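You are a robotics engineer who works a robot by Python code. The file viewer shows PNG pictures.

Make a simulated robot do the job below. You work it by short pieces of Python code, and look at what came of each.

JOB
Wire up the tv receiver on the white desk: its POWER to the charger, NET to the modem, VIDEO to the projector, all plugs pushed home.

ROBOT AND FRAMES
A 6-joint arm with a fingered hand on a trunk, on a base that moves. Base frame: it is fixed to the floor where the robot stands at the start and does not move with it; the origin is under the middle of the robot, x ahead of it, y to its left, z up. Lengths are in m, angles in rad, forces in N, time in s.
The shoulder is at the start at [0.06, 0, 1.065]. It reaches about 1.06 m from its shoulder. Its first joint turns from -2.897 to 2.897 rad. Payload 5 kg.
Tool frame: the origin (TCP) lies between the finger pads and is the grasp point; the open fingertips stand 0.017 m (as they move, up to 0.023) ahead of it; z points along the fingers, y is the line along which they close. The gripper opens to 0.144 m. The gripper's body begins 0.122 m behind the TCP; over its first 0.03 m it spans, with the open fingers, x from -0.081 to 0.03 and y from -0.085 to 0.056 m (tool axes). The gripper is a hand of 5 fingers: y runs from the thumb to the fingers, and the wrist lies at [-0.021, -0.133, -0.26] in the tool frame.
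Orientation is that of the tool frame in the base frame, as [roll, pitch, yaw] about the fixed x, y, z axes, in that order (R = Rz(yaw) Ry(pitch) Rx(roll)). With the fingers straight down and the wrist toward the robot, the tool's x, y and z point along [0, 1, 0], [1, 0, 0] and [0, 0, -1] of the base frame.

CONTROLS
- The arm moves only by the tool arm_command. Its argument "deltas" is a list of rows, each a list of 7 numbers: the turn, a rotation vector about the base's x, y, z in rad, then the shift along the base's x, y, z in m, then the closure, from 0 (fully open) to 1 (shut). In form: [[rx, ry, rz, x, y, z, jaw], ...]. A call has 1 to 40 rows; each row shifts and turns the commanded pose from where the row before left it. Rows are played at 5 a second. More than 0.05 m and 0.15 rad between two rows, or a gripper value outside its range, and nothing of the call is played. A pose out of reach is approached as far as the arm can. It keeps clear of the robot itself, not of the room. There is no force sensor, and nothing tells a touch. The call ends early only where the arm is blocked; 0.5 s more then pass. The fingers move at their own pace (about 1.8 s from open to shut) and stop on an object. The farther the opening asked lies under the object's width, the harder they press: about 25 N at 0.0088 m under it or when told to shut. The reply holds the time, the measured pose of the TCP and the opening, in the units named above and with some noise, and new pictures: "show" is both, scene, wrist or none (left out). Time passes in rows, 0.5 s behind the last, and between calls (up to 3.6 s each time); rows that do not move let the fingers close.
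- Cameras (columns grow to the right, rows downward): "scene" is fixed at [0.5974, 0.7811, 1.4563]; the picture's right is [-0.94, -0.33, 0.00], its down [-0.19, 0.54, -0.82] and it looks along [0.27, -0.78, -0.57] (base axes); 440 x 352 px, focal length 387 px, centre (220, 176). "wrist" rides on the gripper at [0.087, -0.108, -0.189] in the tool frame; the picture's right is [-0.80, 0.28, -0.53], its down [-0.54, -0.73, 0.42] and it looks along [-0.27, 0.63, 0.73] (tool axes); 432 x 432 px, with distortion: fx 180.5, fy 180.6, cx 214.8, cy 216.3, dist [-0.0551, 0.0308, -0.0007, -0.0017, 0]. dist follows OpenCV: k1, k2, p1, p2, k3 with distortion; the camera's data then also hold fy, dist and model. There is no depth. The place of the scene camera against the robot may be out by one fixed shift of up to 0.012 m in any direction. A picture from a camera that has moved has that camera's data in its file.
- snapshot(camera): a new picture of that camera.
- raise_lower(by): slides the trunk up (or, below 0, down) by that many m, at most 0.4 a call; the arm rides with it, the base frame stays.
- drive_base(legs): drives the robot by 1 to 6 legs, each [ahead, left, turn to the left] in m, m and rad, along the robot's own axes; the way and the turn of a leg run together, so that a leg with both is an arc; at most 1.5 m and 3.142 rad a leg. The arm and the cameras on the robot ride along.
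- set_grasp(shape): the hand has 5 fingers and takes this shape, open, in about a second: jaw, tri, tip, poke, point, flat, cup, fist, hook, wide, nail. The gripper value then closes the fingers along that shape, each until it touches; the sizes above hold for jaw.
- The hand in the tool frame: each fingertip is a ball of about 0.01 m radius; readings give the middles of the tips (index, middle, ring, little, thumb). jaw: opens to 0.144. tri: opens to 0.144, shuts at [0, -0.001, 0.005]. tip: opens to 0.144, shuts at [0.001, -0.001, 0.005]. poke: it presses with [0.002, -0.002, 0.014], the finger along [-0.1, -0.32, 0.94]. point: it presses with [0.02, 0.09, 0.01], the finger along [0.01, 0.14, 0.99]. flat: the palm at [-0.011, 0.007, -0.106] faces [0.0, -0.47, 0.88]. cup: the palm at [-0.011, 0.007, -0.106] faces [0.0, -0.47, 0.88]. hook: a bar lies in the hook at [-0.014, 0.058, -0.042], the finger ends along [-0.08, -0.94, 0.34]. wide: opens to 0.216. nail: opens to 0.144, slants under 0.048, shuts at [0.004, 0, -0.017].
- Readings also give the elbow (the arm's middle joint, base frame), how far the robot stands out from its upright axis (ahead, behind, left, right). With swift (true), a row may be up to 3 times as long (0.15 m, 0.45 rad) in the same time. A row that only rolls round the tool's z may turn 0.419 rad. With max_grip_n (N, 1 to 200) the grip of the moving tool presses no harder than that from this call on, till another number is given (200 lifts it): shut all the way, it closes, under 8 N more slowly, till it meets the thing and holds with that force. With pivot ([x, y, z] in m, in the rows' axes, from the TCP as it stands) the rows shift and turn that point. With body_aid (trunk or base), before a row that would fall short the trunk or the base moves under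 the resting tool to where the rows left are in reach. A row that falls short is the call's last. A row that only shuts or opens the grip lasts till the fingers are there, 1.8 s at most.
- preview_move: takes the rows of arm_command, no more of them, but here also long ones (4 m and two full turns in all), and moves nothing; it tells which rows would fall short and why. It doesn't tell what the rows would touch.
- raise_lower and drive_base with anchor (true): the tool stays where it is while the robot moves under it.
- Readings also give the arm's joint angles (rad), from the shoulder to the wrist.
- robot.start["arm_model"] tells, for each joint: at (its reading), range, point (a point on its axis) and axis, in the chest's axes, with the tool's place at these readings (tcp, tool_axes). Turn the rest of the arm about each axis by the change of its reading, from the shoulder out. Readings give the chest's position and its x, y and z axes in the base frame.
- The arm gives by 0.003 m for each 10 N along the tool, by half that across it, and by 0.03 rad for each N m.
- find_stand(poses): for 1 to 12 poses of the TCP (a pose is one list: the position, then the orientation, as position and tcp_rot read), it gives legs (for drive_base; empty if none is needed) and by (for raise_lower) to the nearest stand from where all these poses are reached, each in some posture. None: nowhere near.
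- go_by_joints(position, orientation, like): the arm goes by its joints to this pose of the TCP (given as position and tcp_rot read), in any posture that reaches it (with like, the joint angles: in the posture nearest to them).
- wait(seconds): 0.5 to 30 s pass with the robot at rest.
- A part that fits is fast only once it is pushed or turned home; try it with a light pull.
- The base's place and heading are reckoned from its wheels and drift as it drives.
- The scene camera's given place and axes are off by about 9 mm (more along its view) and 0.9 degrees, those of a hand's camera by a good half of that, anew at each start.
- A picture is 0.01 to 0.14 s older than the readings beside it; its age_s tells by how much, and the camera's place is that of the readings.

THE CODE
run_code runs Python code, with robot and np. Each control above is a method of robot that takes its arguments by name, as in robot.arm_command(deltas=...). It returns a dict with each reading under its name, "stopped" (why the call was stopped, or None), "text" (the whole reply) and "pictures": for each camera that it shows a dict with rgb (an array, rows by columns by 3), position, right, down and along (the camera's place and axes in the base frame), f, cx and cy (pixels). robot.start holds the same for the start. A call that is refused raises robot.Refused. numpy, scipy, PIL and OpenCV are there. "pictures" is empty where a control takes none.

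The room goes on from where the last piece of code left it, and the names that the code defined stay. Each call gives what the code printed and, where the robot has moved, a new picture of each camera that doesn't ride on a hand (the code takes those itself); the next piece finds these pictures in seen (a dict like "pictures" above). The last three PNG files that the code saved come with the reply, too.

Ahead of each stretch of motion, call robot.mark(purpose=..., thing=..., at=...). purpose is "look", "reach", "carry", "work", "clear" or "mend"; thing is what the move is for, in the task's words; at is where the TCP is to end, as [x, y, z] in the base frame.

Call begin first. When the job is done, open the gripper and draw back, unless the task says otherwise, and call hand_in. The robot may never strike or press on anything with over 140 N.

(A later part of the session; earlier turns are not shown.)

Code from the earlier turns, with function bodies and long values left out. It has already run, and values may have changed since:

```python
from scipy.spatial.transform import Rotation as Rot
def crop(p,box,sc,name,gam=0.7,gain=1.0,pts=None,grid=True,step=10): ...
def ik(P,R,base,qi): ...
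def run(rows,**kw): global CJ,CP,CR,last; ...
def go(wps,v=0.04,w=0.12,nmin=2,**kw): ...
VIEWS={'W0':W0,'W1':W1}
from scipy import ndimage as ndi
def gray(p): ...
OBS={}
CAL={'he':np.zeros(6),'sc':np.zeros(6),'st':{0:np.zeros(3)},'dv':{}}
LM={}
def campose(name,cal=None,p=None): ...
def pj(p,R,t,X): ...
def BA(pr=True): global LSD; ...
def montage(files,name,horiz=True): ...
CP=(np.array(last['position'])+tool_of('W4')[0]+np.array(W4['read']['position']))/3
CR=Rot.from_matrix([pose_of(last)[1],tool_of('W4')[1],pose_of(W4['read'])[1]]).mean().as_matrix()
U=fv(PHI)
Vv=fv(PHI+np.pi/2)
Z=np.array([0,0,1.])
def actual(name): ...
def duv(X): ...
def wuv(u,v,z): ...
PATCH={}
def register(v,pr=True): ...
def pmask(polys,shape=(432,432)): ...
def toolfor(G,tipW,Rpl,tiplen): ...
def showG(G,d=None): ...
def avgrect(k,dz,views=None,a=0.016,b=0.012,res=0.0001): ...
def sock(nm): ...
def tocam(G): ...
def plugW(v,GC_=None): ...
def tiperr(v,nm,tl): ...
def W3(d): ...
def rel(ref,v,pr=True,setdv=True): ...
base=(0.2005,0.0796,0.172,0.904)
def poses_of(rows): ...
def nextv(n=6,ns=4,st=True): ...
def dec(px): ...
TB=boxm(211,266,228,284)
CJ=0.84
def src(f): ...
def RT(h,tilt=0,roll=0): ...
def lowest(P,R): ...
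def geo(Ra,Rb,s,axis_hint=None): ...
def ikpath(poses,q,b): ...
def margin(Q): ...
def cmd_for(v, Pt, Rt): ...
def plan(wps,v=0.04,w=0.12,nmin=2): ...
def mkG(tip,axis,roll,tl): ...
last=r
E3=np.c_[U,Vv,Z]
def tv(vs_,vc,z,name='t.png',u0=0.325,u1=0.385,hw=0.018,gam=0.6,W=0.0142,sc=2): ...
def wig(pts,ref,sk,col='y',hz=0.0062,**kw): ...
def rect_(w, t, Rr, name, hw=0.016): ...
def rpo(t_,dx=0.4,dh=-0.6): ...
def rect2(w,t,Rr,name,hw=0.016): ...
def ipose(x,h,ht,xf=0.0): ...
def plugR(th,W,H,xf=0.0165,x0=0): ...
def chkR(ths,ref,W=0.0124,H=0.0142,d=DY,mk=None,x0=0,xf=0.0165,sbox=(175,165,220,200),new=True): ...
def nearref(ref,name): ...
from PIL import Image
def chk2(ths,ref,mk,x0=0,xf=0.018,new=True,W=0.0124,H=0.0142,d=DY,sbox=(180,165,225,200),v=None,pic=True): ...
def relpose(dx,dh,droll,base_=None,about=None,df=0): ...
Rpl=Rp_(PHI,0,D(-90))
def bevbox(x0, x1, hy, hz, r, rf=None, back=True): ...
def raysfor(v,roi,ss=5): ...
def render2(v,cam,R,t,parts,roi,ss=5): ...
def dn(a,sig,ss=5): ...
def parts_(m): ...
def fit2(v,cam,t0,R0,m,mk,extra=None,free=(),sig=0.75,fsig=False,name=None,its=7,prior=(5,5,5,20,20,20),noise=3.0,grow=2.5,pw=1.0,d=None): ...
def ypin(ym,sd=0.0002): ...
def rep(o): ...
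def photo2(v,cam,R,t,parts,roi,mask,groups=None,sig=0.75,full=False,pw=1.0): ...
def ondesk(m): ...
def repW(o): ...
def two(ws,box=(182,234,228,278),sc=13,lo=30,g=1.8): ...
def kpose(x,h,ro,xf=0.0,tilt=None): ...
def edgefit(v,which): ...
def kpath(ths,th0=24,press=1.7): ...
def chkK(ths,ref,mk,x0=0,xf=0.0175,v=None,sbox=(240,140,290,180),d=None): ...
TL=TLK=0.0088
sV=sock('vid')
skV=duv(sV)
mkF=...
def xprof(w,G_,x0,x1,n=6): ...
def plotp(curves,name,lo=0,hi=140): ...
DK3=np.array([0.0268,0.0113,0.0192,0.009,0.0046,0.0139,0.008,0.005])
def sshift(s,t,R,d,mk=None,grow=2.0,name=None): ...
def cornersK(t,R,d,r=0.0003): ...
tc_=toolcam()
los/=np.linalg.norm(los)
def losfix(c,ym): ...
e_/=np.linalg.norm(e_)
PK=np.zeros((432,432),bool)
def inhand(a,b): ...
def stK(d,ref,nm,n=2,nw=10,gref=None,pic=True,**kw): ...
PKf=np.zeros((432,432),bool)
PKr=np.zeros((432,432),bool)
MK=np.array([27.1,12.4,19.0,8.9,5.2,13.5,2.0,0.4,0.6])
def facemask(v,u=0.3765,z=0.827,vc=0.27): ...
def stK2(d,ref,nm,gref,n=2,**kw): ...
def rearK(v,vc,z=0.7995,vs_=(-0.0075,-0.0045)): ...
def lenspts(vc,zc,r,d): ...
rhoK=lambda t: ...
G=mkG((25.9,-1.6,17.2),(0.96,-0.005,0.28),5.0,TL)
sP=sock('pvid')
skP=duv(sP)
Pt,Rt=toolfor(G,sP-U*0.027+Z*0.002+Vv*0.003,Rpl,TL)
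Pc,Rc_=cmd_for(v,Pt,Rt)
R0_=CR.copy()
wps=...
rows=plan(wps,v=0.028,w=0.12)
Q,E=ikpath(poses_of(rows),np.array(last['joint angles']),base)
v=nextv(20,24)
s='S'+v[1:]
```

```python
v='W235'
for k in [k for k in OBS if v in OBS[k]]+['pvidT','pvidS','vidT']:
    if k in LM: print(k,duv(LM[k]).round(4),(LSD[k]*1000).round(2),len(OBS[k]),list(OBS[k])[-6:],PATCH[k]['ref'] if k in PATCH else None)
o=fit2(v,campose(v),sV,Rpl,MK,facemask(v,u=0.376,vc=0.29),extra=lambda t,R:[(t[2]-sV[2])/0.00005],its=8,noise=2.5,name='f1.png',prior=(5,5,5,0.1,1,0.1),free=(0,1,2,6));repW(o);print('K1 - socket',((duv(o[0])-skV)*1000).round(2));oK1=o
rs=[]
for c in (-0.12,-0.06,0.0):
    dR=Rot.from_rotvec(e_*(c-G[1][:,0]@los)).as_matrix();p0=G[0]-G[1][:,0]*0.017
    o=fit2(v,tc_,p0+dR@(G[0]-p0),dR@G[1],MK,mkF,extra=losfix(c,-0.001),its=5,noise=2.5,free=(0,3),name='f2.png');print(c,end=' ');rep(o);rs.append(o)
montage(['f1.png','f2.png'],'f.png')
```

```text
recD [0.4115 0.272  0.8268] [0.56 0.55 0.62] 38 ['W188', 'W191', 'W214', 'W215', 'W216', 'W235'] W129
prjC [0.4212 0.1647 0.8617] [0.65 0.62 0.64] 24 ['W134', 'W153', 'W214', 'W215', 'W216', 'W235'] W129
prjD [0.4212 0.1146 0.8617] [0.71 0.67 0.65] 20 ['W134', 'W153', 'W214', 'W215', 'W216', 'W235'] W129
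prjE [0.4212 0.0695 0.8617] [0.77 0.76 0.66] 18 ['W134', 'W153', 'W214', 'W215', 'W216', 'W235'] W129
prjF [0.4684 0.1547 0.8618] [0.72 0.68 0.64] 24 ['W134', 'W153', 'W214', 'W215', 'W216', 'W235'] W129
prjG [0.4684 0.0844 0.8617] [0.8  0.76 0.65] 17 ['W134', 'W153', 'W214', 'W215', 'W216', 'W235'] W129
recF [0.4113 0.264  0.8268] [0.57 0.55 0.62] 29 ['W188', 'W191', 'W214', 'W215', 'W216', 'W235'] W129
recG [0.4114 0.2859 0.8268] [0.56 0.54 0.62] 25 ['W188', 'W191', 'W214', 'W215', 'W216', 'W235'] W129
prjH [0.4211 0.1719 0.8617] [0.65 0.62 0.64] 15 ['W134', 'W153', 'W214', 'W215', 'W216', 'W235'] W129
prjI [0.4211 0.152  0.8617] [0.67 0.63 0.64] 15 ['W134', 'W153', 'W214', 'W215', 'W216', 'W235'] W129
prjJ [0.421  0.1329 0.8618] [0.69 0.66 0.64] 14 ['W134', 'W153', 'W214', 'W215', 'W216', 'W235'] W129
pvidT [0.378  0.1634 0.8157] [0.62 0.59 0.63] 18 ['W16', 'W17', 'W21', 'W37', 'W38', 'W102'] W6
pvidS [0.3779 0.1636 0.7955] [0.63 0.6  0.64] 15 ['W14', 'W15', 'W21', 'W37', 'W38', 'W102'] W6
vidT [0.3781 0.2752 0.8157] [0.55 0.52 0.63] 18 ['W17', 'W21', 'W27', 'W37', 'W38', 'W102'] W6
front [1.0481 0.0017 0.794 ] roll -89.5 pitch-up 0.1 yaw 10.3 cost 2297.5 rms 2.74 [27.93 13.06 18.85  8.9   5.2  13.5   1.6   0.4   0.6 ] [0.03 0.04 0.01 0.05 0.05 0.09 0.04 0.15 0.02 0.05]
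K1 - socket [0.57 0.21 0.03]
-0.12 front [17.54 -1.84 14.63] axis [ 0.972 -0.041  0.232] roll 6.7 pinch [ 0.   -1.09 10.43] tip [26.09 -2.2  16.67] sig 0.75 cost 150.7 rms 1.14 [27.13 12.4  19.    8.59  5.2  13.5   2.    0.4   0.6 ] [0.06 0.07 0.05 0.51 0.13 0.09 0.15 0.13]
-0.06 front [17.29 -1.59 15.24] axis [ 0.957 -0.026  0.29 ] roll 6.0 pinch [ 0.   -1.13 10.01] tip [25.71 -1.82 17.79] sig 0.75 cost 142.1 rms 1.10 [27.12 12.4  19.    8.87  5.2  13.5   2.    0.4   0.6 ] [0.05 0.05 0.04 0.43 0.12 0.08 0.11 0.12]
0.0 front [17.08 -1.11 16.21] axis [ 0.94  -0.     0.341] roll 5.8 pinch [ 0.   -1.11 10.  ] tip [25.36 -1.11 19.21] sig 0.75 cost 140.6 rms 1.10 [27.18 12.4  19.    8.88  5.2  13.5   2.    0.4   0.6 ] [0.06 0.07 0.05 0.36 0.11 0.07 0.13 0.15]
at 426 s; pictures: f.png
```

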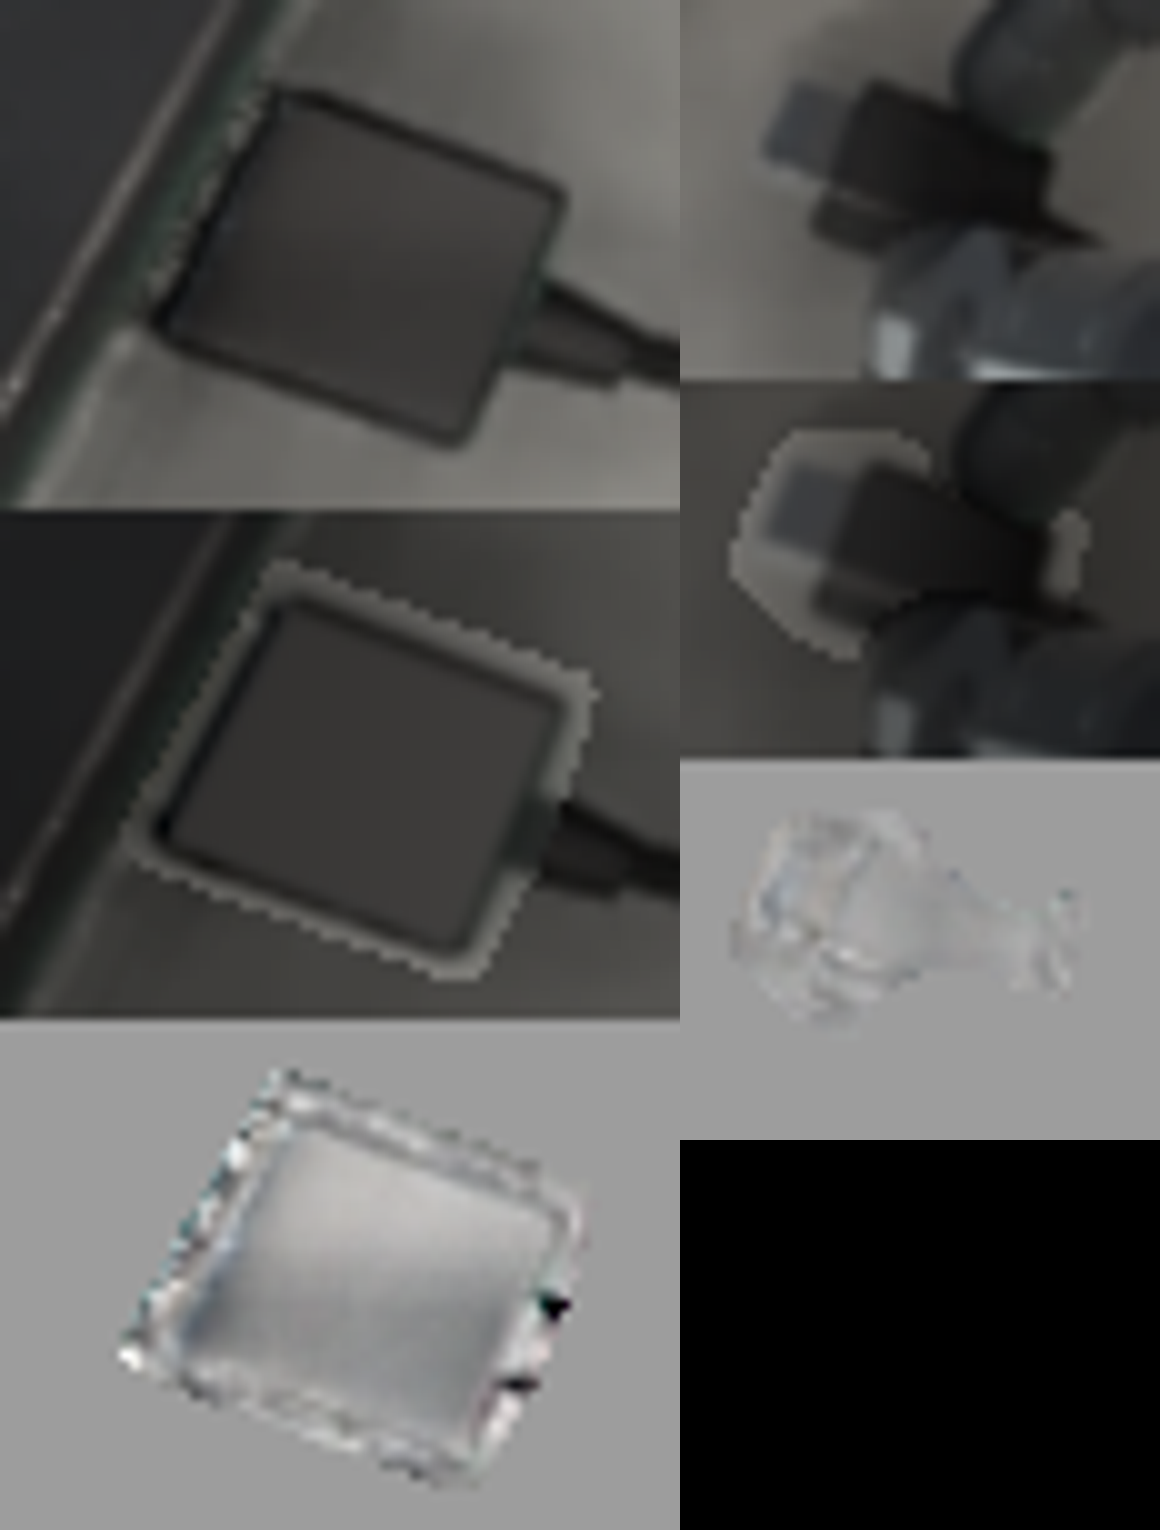

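```python
G=mkG((25.9,-1.9,17.4),(0.955,-0.02,0.297),6.0,TL);GC=tocam(G);tiperr('W235','pvid',TL);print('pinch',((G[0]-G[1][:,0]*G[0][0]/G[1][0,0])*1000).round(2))
def scheck(v,x0,y0,nx=22,ny=11):
    s='S'+v[1:];tW,RW_=plugW(v);c=cornersK(tW,RW_,DK3);pts=pj(VIEWS[s],*campose(s),np.array(list(c.values())));print(dict(zip(c,pts.round(2).tolist())))
    g=gray(VIEWS[s]);print('    ',np.arange(x0,x0+nx));print(np.c_[np.arange(y0,y0+ny),g[y0:y0+ny,x0:x0+nx].round(0)].astype(int));crop(VIEWS[s],(x0-2,y0-3,x0+nx+2,y0+ny+3),40,'a.png',gam=0.6,pts=pts,step=2)
scheck('W235',179,157)
print(src(avgrect))
s='S235';print('K1 scene shift',sshift(s,sV,Rpl,np.array([0.0272,0.0113,0.019,0.009,0.0046,0.0139,0.008,0.005]),mk=pmask([[(140,170),(162,170),(162,195),(140,195)]],(352,440))))
print('socket px',pj(VIEWS[s],*campose(s),np.array([sP])).round(2));g=gray(VIEWS['S228']);print(np.c_[np.arange(157,167),g[157:167,170:179].round(0)].astype(int))
```

```text
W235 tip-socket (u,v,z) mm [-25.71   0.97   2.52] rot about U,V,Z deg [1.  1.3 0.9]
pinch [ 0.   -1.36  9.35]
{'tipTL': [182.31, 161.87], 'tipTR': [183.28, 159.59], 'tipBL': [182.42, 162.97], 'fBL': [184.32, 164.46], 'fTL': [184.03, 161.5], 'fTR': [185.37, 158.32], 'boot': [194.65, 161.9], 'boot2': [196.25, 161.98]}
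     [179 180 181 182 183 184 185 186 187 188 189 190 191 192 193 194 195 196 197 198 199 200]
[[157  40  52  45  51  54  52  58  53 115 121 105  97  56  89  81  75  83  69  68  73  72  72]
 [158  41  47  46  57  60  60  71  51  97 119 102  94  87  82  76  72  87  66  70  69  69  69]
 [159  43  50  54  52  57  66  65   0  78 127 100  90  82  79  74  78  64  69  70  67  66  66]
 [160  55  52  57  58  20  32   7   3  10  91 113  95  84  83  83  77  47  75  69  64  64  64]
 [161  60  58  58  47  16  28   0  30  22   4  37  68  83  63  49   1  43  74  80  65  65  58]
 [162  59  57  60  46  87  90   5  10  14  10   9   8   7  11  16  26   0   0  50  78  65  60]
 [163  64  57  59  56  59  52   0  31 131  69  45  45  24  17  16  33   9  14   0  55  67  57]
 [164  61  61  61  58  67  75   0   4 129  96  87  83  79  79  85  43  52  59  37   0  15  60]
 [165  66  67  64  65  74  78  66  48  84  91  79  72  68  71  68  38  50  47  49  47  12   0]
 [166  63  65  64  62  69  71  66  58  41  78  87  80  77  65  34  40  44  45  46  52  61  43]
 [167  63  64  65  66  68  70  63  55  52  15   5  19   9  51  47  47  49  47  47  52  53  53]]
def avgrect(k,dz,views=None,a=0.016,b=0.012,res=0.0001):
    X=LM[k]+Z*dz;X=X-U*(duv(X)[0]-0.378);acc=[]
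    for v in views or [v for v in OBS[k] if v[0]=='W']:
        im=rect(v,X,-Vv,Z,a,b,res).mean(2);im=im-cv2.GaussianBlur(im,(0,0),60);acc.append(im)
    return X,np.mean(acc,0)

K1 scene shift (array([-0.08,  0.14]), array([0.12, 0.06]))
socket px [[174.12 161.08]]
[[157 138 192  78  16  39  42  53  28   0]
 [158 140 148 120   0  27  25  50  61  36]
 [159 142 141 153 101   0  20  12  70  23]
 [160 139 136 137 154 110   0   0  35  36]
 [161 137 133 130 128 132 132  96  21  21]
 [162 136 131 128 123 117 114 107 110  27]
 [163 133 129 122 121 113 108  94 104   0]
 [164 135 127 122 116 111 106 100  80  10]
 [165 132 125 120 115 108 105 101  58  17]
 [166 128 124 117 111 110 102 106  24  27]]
at 426 s; pictures: a.png
```

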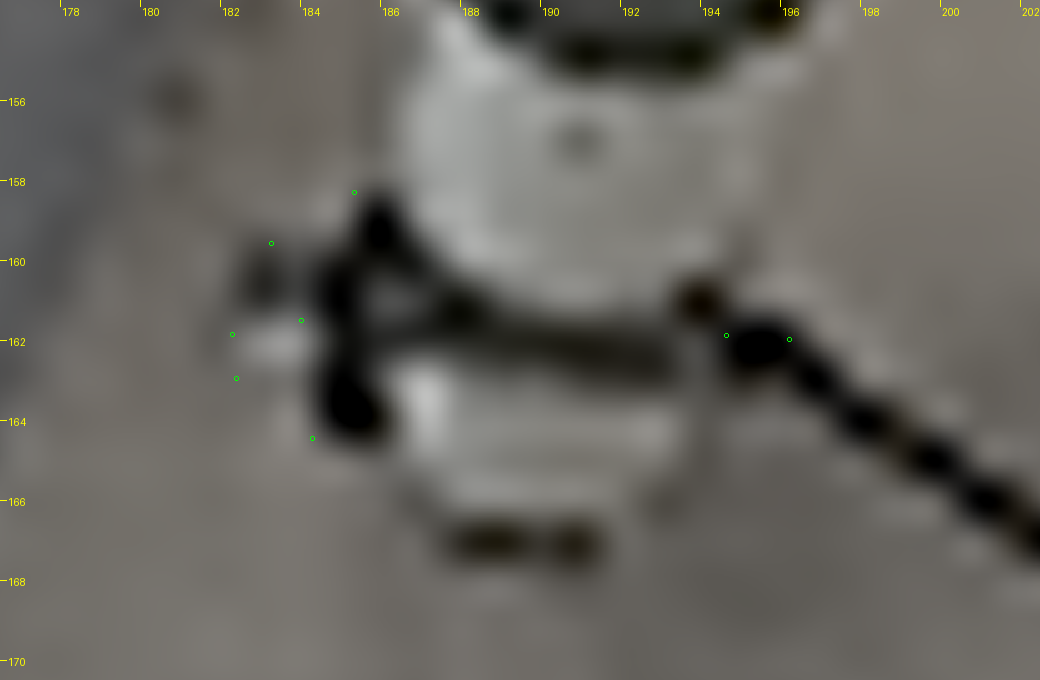

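```python
for f in (stK,stK2,rearK,toolfor,cmd_for,tiperr,go,nextv,inhand,tv,mkG):
    print(src(f))
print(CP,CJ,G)
```

```text
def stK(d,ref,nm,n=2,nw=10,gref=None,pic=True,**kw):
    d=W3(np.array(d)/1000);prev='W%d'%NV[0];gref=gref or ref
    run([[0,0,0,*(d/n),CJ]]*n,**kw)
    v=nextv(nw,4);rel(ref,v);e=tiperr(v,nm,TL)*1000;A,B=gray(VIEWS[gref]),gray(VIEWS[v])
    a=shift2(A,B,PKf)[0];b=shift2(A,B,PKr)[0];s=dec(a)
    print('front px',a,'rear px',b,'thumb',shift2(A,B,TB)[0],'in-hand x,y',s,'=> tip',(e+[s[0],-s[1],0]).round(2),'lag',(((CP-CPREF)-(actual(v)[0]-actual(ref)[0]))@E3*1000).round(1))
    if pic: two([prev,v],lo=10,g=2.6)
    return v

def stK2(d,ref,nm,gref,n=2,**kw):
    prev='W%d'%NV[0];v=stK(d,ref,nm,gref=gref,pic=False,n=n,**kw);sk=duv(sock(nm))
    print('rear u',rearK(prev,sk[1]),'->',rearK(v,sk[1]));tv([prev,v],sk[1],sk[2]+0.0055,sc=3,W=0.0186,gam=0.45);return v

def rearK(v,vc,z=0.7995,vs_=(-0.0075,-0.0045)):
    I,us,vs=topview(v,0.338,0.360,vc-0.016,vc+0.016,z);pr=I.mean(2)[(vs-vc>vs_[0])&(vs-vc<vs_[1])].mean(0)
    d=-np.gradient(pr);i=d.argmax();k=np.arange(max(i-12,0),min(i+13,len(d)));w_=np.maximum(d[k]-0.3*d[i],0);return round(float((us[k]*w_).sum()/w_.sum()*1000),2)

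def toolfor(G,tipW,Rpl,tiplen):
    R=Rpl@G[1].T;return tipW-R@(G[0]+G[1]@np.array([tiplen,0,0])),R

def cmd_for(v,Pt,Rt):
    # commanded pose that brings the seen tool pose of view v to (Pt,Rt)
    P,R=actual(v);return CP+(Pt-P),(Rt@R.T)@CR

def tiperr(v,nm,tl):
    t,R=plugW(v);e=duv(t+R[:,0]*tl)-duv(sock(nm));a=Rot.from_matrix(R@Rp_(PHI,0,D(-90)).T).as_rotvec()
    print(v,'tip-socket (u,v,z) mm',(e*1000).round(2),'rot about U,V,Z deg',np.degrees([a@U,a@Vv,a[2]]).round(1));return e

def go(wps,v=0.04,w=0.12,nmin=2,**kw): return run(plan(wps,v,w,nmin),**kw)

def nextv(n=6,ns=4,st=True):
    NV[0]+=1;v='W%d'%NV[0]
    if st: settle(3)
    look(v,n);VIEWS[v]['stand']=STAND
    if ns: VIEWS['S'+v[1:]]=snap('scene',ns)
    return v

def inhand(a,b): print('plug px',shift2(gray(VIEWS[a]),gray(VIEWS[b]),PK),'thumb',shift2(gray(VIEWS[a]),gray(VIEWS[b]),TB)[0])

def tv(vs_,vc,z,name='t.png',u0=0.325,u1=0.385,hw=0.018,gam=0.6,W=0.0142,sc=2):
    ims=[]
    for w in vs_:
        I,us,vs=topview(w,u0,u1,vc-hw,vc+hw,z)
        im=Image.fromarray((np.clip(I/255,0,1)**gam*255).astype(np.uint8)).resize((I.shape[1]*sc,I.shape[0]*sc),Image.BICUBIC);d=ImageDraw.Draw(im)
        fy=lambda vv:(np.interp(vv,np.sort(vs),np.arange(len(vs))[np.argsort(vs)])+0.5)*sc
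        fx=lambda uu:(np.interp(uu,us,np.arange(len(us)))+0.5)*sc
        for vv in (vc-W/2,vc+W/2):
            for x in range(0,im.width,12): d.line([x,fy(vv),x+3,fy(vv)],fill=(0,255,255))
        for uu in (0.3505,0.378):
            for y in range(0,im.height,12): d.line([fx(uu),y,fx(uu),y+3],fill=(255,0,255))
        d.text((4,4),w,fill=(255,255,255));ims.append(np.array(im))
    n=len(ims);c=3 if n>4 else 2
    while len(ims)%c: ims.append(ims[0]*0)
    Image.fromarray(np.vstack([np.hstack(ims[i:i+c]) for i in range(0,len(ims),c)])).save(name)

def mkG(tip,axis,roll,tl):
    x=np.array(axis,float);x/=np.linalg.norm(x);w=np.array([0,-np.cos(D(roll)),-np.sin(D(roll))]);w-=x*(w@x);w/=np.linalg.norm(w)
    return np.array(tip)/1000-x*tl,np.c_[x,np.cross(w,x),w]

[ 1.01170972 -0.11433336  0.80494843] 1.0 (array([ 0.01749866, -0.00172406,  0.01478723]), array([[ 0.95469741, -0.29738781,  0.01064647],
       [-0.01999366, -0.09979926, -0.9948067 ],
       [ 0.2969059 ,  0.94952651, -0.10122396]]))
at 426 s; pictures: none, as the robot has not moved
```

```python
Pt,Rt=toolfor(G,sP-U*0.001-Z*0.0002,Rpl,TL);Pc,Rc_=cmd_for('W235',Pt,Rt)
print((Pc-CP)@E3*1000, np.degrees(Rot.from_matrix(Rc_@CR.T).as_rotvec()))
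robot.mark(purpose='carry',thing='video plug to the projector',at=[float(x) for x in Pc])
rows=plan([(Pc-U*0.004,Rc_,1.0)],0.02,0.12,2)
print(len(rows))
r=go([(Pc-U*0.004,Rc_,1.0),(Pc,Rc_,1.0)],v=0.012)
v=nextv(16,16);register(v);tiperr(v,'pvid',TL);inhand('W235',v)
two(['W235',v],lo=10,g=2.6)
```

```text
[24.47444111 -0.41034557 -3.40374472] [-0.74237478 -1.46287887 -0.88303489]
3
t 427.0 stop None pos [ 1.0369 -0.1085  0.8029] err mm [1.1 1.7 1.4] rot err [-0.0015 -0.0003  0.0015] open 0.0157
  idx [0.0002, 0.0172, 0.0061] thumb [0.0, -0.0179, 0.0037] q [0.29, 0.417, 0.0, 1.705, -1.234, 0.887, 1.81] chest [0.3062, 0.0779, 0.9034]
W236 n 12 rms 0.024 dv [ 0.1  1.7 -1.5 -0.2  0.9 -0.5] TCP [ 1.0378 -0.117   0.8024] vs cmd [ 2.  -6.7  0.8] [-0.0009  0.0016 -0.0082]
W236 tip-socket (u,v,z) mm [-1.42 -1.79 -0.23] rot about U,V,Z deg [-0.  -0.1  0.1]
plug px (array([-0.22, -0.13]), np.float64(0.925)) thumb [0.06 0.04]
at 427 s; pictures: scene, m.png
```

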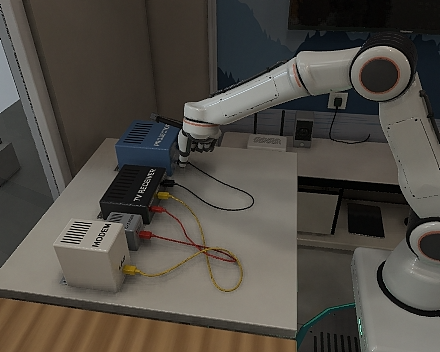

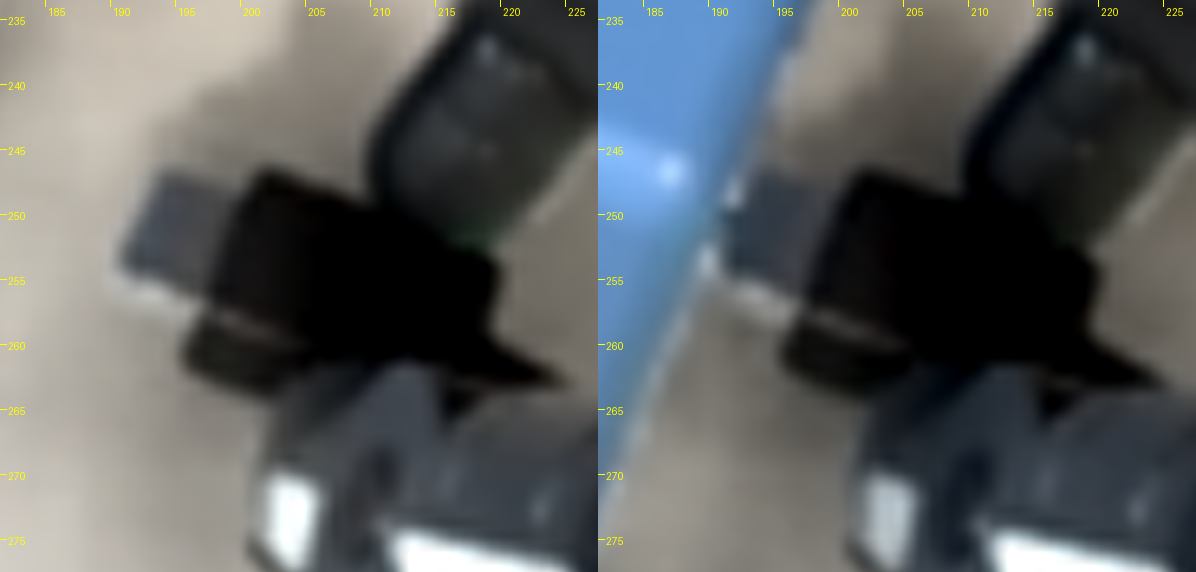

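```python
for f in (register,rel,actual,plugW): print(src(f))
rel('W235','W236');tiperr('W236','pvid',TL)
Image.fromarray(np.hstack([np.clip(VIEWS[w]['rgb'],0,255).astype(np.uint8) for w in ('W235','W236')])).resize((1728,864),Image.BICUBIC).save('a.png')
```

```text
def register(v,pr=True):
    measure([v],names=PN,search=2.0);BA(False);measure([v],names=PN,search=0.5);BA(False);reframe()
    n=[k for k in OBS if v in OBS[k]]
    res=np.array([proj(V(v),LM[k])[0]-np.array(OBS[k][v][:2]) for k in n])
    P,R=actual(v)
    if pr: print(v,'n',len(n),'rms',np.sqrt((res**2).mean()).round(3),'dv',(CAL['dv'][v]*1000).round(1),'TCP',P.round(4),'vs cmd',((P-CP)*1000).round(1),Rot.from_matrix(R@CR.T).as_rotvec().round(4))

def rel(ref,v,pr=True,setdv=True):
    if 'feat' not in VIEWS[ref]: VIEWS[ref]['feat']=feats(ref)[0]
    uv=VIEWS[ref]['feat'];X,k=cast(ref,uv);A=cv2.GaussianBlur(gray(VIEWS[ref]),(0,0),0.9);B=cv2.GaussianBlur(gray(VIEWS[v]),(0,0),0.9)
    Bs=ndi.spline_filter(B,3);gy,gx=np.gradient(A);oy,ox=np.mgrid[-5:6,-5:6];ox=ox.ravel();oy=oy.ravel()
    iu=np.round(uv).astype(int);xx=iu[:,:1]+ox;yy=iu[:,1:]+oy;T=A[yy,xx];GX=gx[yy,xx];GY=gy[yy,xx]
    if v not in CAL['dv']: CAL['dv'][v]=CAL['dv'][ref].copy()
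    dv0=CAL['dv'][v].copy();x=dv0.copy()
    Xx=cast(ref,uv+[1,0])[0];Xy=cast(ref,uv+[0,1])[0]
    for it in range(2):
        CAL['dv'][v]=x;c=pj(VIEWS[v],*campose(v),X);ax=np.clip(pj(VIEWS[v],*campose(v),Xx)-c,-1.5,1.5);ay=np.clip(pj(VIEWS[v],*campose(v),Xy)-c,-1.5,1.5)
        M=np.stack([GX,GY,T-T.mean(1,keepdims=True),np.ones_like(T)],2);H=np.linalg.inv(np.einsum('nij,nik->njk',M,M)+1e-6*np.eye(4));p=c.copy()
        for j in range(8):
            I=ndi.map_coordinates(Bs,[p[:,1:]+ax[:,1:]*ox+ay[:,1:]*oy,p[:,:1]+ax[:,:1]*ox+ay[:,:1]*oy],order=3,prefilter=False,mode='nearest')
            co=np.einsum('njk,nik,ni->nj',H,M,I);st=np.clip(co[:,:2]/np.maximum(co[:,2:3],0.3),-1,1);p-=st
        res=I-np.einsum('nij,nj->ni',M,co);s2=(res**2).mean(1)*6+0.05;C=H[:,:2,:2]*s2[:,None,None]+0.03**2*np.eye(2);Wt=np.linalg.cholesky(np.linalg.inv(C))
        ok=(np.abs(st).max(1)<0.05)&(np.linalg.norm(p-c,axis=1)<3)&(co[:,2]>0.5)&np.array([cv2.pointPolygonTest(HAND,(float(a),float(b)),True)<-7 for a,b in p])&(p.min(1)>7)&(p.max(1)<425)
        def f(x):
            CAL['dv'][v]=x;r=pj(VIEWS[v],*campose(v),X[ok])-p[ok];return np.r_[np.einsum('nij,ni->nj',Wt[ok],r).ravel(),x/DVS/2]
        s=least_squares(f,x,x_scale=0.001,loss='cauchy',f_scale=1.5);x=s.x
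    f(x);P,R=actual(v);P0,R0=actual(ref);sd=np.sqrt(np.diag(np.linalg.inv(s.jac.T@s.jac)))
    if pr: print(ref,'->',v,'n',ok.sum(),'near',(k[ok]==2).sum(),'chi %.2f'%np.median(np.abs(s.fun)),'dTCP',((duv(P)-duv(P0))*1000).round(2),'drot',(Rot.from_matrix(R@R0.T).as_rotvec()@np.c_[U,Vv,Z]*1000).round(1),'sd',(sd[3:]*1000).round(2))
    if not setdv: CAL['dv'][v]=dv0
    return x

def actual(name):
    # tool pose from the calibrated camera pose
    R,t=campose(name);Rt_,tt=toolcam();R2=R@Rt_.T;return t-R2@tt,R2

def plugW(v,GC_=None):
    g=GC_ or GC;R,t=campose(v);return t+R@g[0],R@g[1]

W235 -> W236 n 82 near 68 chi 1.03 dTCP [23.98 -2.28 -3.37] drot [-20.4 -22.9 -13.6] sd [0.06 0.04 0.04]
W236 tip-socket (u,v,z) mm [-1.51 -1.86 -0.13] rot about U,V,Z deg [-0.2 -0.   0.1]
at 427 s; pictures: a.png
```

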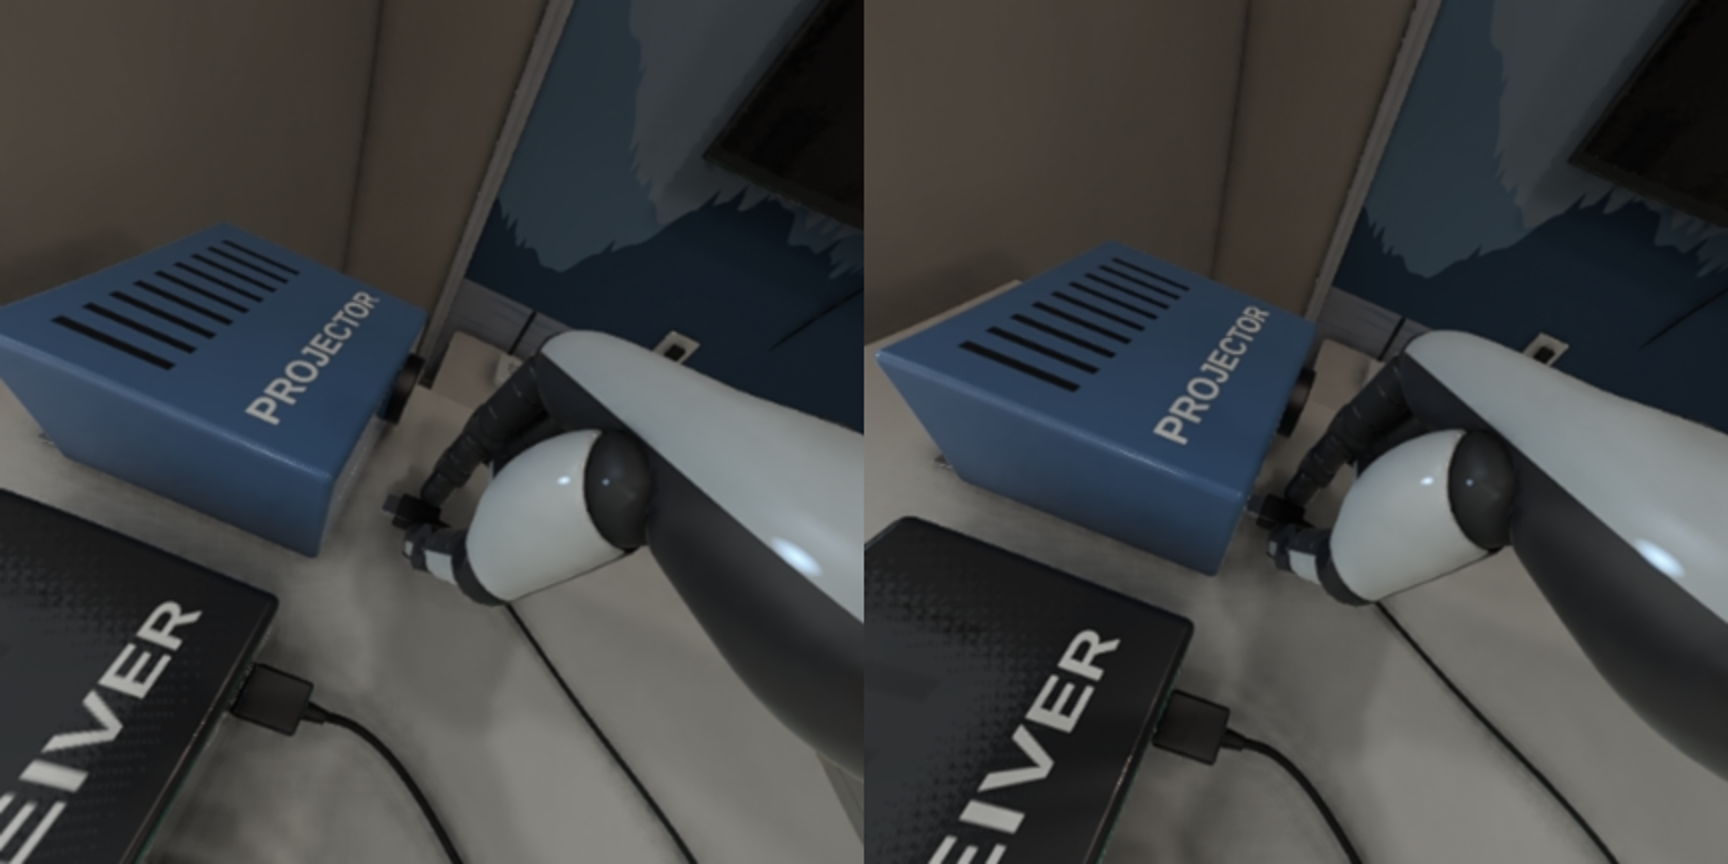

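```python
print(src(geo));print(src(dec));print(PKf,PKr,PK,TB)
robot.mark(purpose='carry',thing='video plug to the projector',at=[float(x) for x in CP+W3(np.array([0.0003,0.0018,0]))])
d=W3(np.array([0.0003,0.0018,-0.0001]))
run([[0,0,0,*(d/2),CJ]]*2)
v=nextv(16,8);rel('W235',v);tiperr(v,'pvid',TL);inhand('W235',v)
tv(['W236',v],skP[1],0.7945,u0=0.345,u1=0.39,W=0.014,gam=0.5,sc=3)
```

```text
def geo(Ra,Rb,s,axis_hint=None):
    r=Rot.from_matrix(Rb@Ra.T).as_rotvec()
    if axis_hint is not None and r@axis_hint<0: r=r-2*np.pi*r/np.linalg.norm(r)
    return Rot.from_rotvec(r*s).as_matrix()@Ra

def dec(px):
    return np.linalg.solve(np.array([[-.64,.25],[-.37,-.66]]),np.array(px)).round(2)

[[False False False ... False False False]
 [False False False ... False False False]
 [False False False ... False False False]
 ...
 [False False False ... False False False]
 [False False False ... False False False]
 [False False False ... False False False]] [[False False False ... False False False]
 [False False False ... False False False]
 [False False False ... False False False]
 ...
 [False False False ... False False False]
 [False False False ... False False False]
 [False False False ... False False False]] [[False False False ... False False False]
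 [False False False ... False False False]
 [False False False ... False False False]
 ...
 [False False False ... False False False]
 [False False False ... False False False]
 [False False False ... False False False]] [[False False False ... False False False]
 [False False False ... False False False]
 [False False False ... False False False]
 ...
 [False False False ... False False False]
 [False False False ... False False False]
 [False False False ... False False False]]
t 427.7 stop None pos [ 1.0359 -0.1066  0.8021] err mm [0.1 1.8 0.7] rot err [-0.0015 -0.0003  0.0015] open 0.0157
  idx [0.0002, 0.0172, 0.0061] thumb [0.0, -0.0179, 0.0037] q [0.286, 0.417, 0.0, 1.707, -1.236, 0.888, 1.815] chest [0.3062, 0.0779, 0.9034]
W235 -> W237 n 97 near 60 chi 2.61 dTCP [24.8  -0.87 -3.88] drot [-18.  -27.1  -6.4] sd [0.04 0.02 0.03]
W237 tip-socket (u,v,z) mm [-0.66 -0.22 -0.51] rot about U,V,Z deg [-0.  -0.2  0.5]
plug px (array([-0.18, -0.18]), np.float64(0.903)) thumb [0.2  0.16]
at 428 s; pictures: scene, t.png
```

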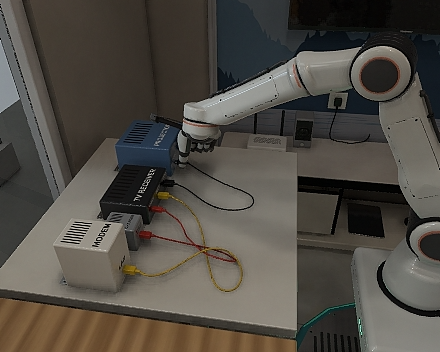

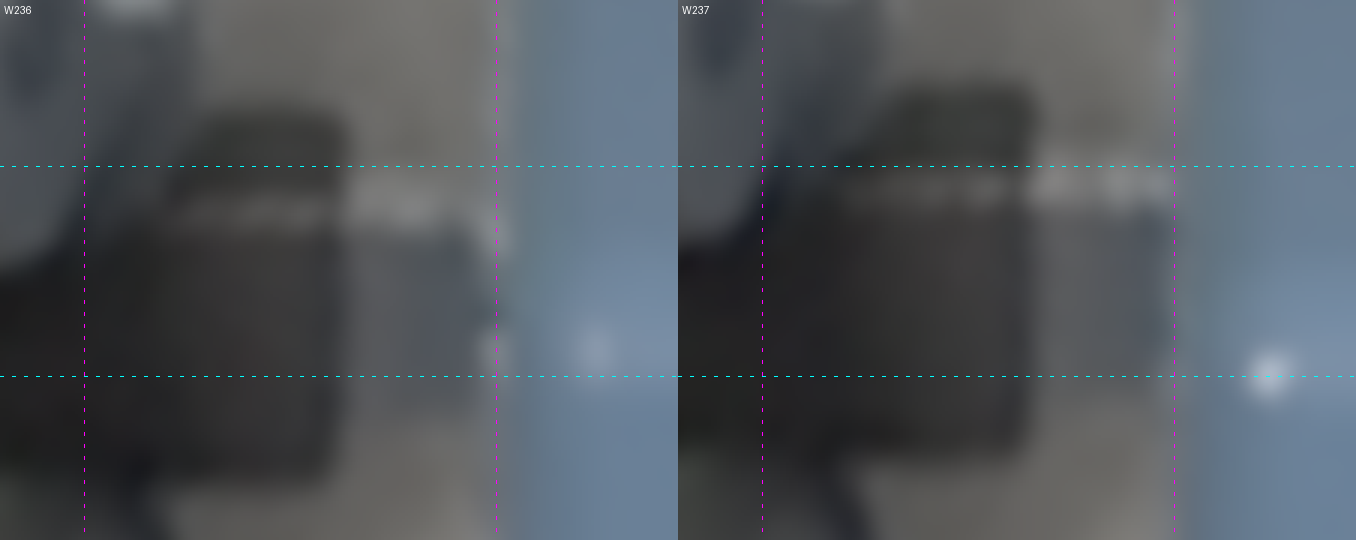

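```python
rel('W235','W236');rel('W236','W237');tiperr('W237','pvid',TL)
register('W237');tiperr('W237','pvid',TL);rel('W236','W237');tiperr('W237','pvid',TL)
for m in (PKf,PKr,PK,TB):
    y,x=np.nonzero(m);print(x.min(),x.max(),y.min(),y.max(),m.sum())
I=np.clip(VIEWS['W237']['rgb']/255,0,1)**0.45*255
sub=I[236:280,182:230].astype(np.uint8);im=np.array(Image.fromarray(sub).resize((48*16,44*16),Image.BICUBIC))
for m,c in ((PKf,(255,0,0)),(PKr,(0,255,0)),(TB,(0,255,255))):
    M=np.kron(m[236:280,182:230].astype(np.uint8),np.ones((16,16),np.uint8));e=M.astype(bool)&~ndi.binary_erosion(M);im[e]=c
Image.fromarray(im).save('a.png')
print(src(scheck))
```

```text
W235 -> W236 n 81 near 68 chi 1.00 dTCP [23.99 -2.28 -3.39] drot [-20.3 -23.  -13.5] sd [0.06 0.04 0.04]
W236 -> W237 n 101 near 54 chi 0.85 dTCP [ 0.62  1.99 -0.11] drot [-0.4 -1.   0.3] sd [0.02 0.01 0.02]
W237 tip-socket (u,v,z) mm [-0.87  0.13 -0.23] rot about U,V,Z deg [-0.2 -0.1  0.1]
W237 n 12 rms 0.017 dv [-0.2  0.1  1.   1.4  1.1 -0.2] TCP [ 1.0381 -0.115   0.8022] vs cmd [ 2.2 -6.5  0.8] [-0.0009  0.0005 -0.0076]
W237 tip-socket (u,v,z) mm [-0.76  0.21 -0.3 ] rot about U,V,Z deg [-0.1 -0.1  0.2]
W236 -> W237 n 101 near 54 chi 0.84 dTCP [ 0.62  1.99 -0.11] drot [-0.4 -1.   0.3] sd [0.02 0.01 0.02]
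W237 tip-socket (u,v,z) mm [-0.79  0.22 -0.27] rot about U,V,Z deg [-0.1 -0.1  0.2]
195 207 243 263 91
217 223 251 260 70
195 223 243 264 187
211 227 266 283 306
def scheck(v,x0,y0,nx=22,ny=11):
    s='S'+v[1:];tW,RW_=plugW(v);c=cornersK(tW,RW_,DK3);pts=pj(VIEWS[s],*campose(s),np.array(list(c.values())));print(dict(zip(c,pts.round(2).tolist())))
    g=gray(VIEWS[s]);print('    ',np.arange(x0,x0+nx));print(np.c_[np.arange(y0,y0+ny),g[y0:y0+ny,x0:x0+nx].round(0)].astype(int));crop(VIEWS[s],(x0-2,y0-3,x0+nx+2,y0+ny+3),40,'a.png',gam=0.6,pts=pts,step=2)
at 428 s; pictures: a.png
```

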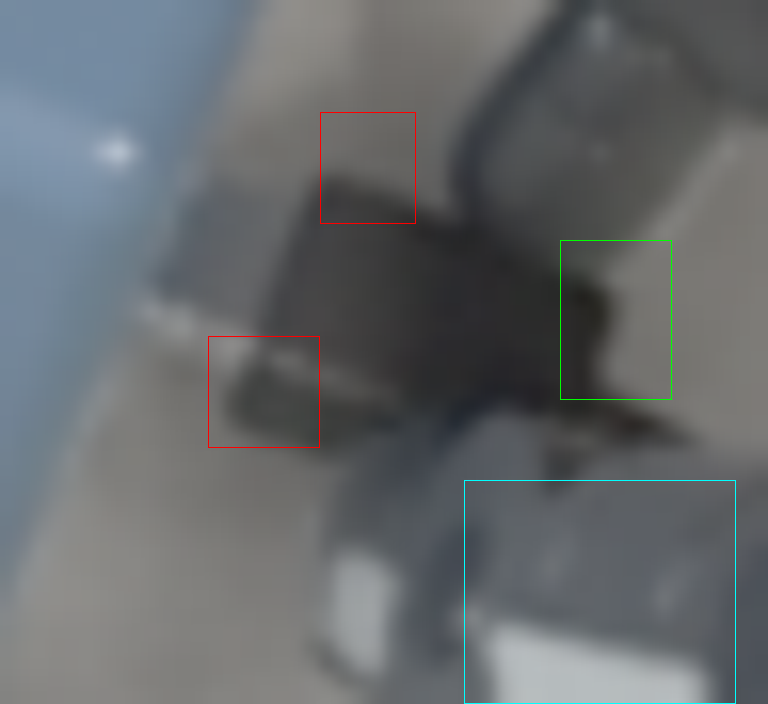

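```python
PKf=np.zeros((432,432),bool);PKf[243:250,201:208]=True;PKf[258:265,195:202]=True
CPREF=CP.copy()
robot.mark(purpose='work',thing='push the video plug into the projector',at=[float(x) for x in CP+U*0.0095])
v=stK([2.2,0,0],'W237','pvid',gref='W237',max_grip_n=10)
```

```text
t 428.5 stop None pos [ 1.0387 -0.109   0.8021] err mm [ 0.7 -1.   0.7] rot err [-0.0015 -0.0003  0.0015] open 0.0129
  idx [0.0002, 0.0172, 0.0061] thumb [-0.0011, -0.0181, 0.0037] q [0.284, 0.421, 0.0, 1.698, -1.234, 0.89, 1.81] chest [0.306, 0.0778, 0.9034]
W237 -> W238 n 122 near 79 chi 1.35 dTCP [ 1.56 -0.59  0.38] drot [-0.3  0.1  0.2] sd [0.03 0.01 0.02]
W238 tip-socket (u,v,z) mm [ 0.77 -0.36  0.1 ] rot about U,V,Z deg [-0.1 -0.1  0.2]
front px [0.34 0.39] rear px [ 0.04 -0.33] thumb [ 0.48 -0.57] in-hand x,y [-0.63 -0.24] => tip [ 0.14 -0.12  0.1 ] lag [ 0.6  0.6 -0.4]
at 428 s; pictures: scene, m.png
```

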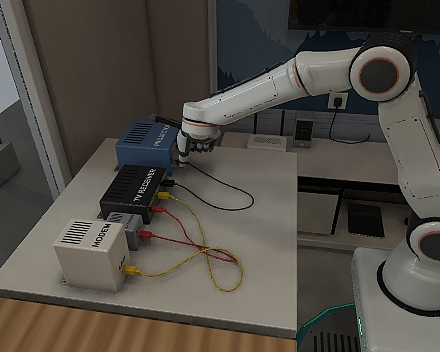

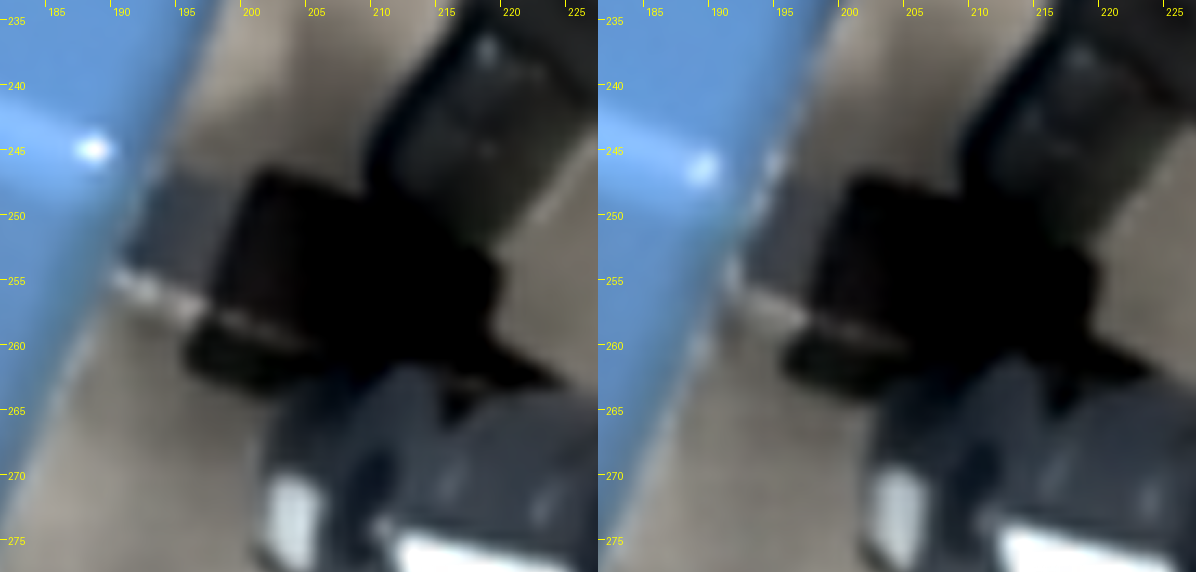

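```python
v=stK2([1.6,0.3,-0.1],'W237','pvid','W237');two(['W238',v],lo=10,g=2.6)
```

```text
t 429.1 stop None pos [ 1.04   -0.1066  0.8021] err mm [0.5 0.8 0.8] rot err [-0.0015 -0.0003 -0.0005] open 0.0128
  idx [0.0002, 0.0172, 0.0061] thumb [-0.0011, -0.0181, 0.0037] q [0.284, 0.424, 0.0, 1.693, -1.232, 0.894, 1.806] chest [0.306, 0.0778, 0.9034]
W237 -> W239 n 93 near 53 chi 1.31 dTCP [ 2.91 -0.3   0.77] drot [-0.6  0.1  0.1] sd [0.03 0.01 0.03]
W239 tip-socket (u,v,z) mm [ 2.12 -0.07  0.49] rot about U,V,Z deg [-0.1 -0.1  0.2]
front px [0.76 0.57] rear px [ 0.28 -0.51] thumb [ 0.61 -0.65] in-hand x,y [-1.25 -0.16] => tip [0.87 0.09 0.49] lag [ 0.9  0.6 -0.9]
rear u 342.99 -> 344.0
at 429 s; pictures: scene, t.png, m.png
```

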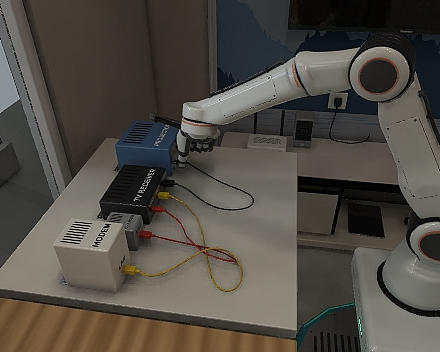

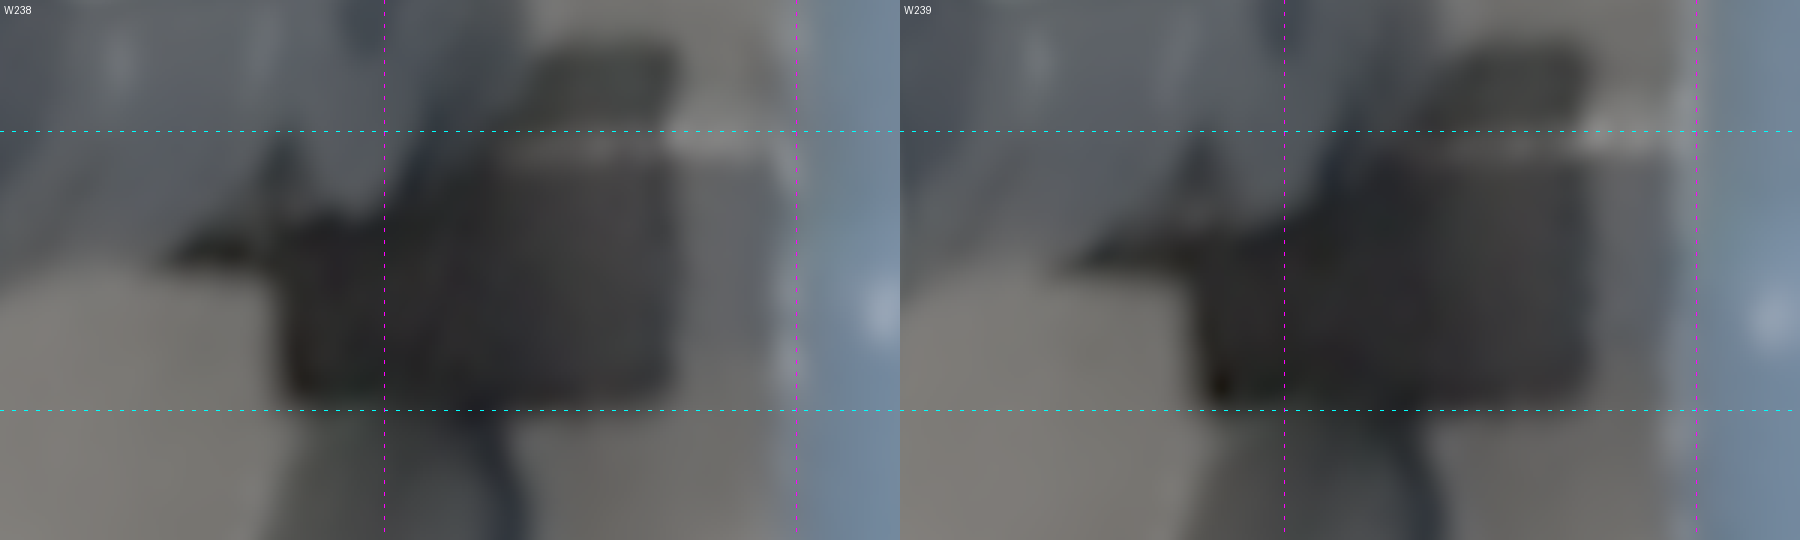

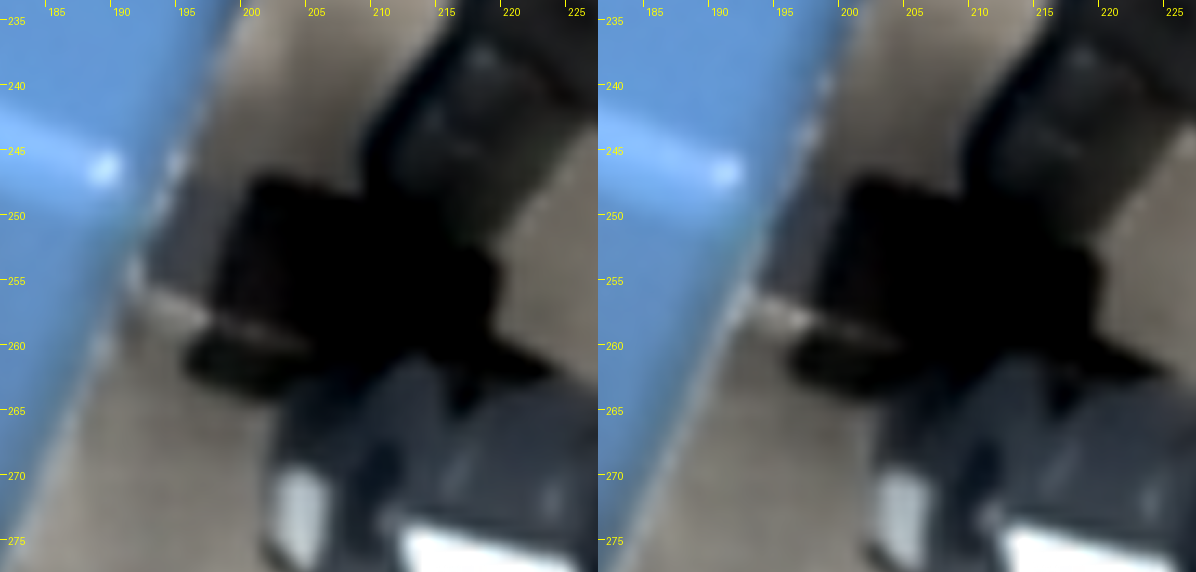

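```python
v=stK2([2.4,0.8,-1.0],'W237','pvid','W237',max_grip_n=16)
```

```text
t 429.9 stop None pos [ 1.0396 -0.1054  0.8015] err mm [-2.1  0.8  1.2] rot err [-0.0008  0.0009 -0.0012] open 0.013
  idx [0.0011, 0.0169, 0.0059] thumb [-0.0017, -0.0171, 0.004] q [0.283, 0.429, 0.0, 1.689, -1.234, 0.895, 1.81] chest [0.3058, 0.0777, 0.9034]
W237 -> W240 n 96 near 54 chi 1.30 dTCP [ 3.77 -0.22 -1.1 ] drot [ 0.5  0.7 -1. ] sd [0.02 0.01 0.02]
W240 tip-socket (u,v,z) mm [ 2.97 -0.02 -1.39] rot about U,V,Z deg [-0.  -0.1  0.1]
front px [0.67 0.08] rear px [ 0.13 -0.84] thumb [ 0.7  -1.34] in-hand x,y [-0.9   0.38] => tip [ 2.07 -0.4  -1.39] lag [ 2.4  1.3 -0. ]
rear u 344.0 -> 345.67
at 430 s; pictures: scene, t.png
```

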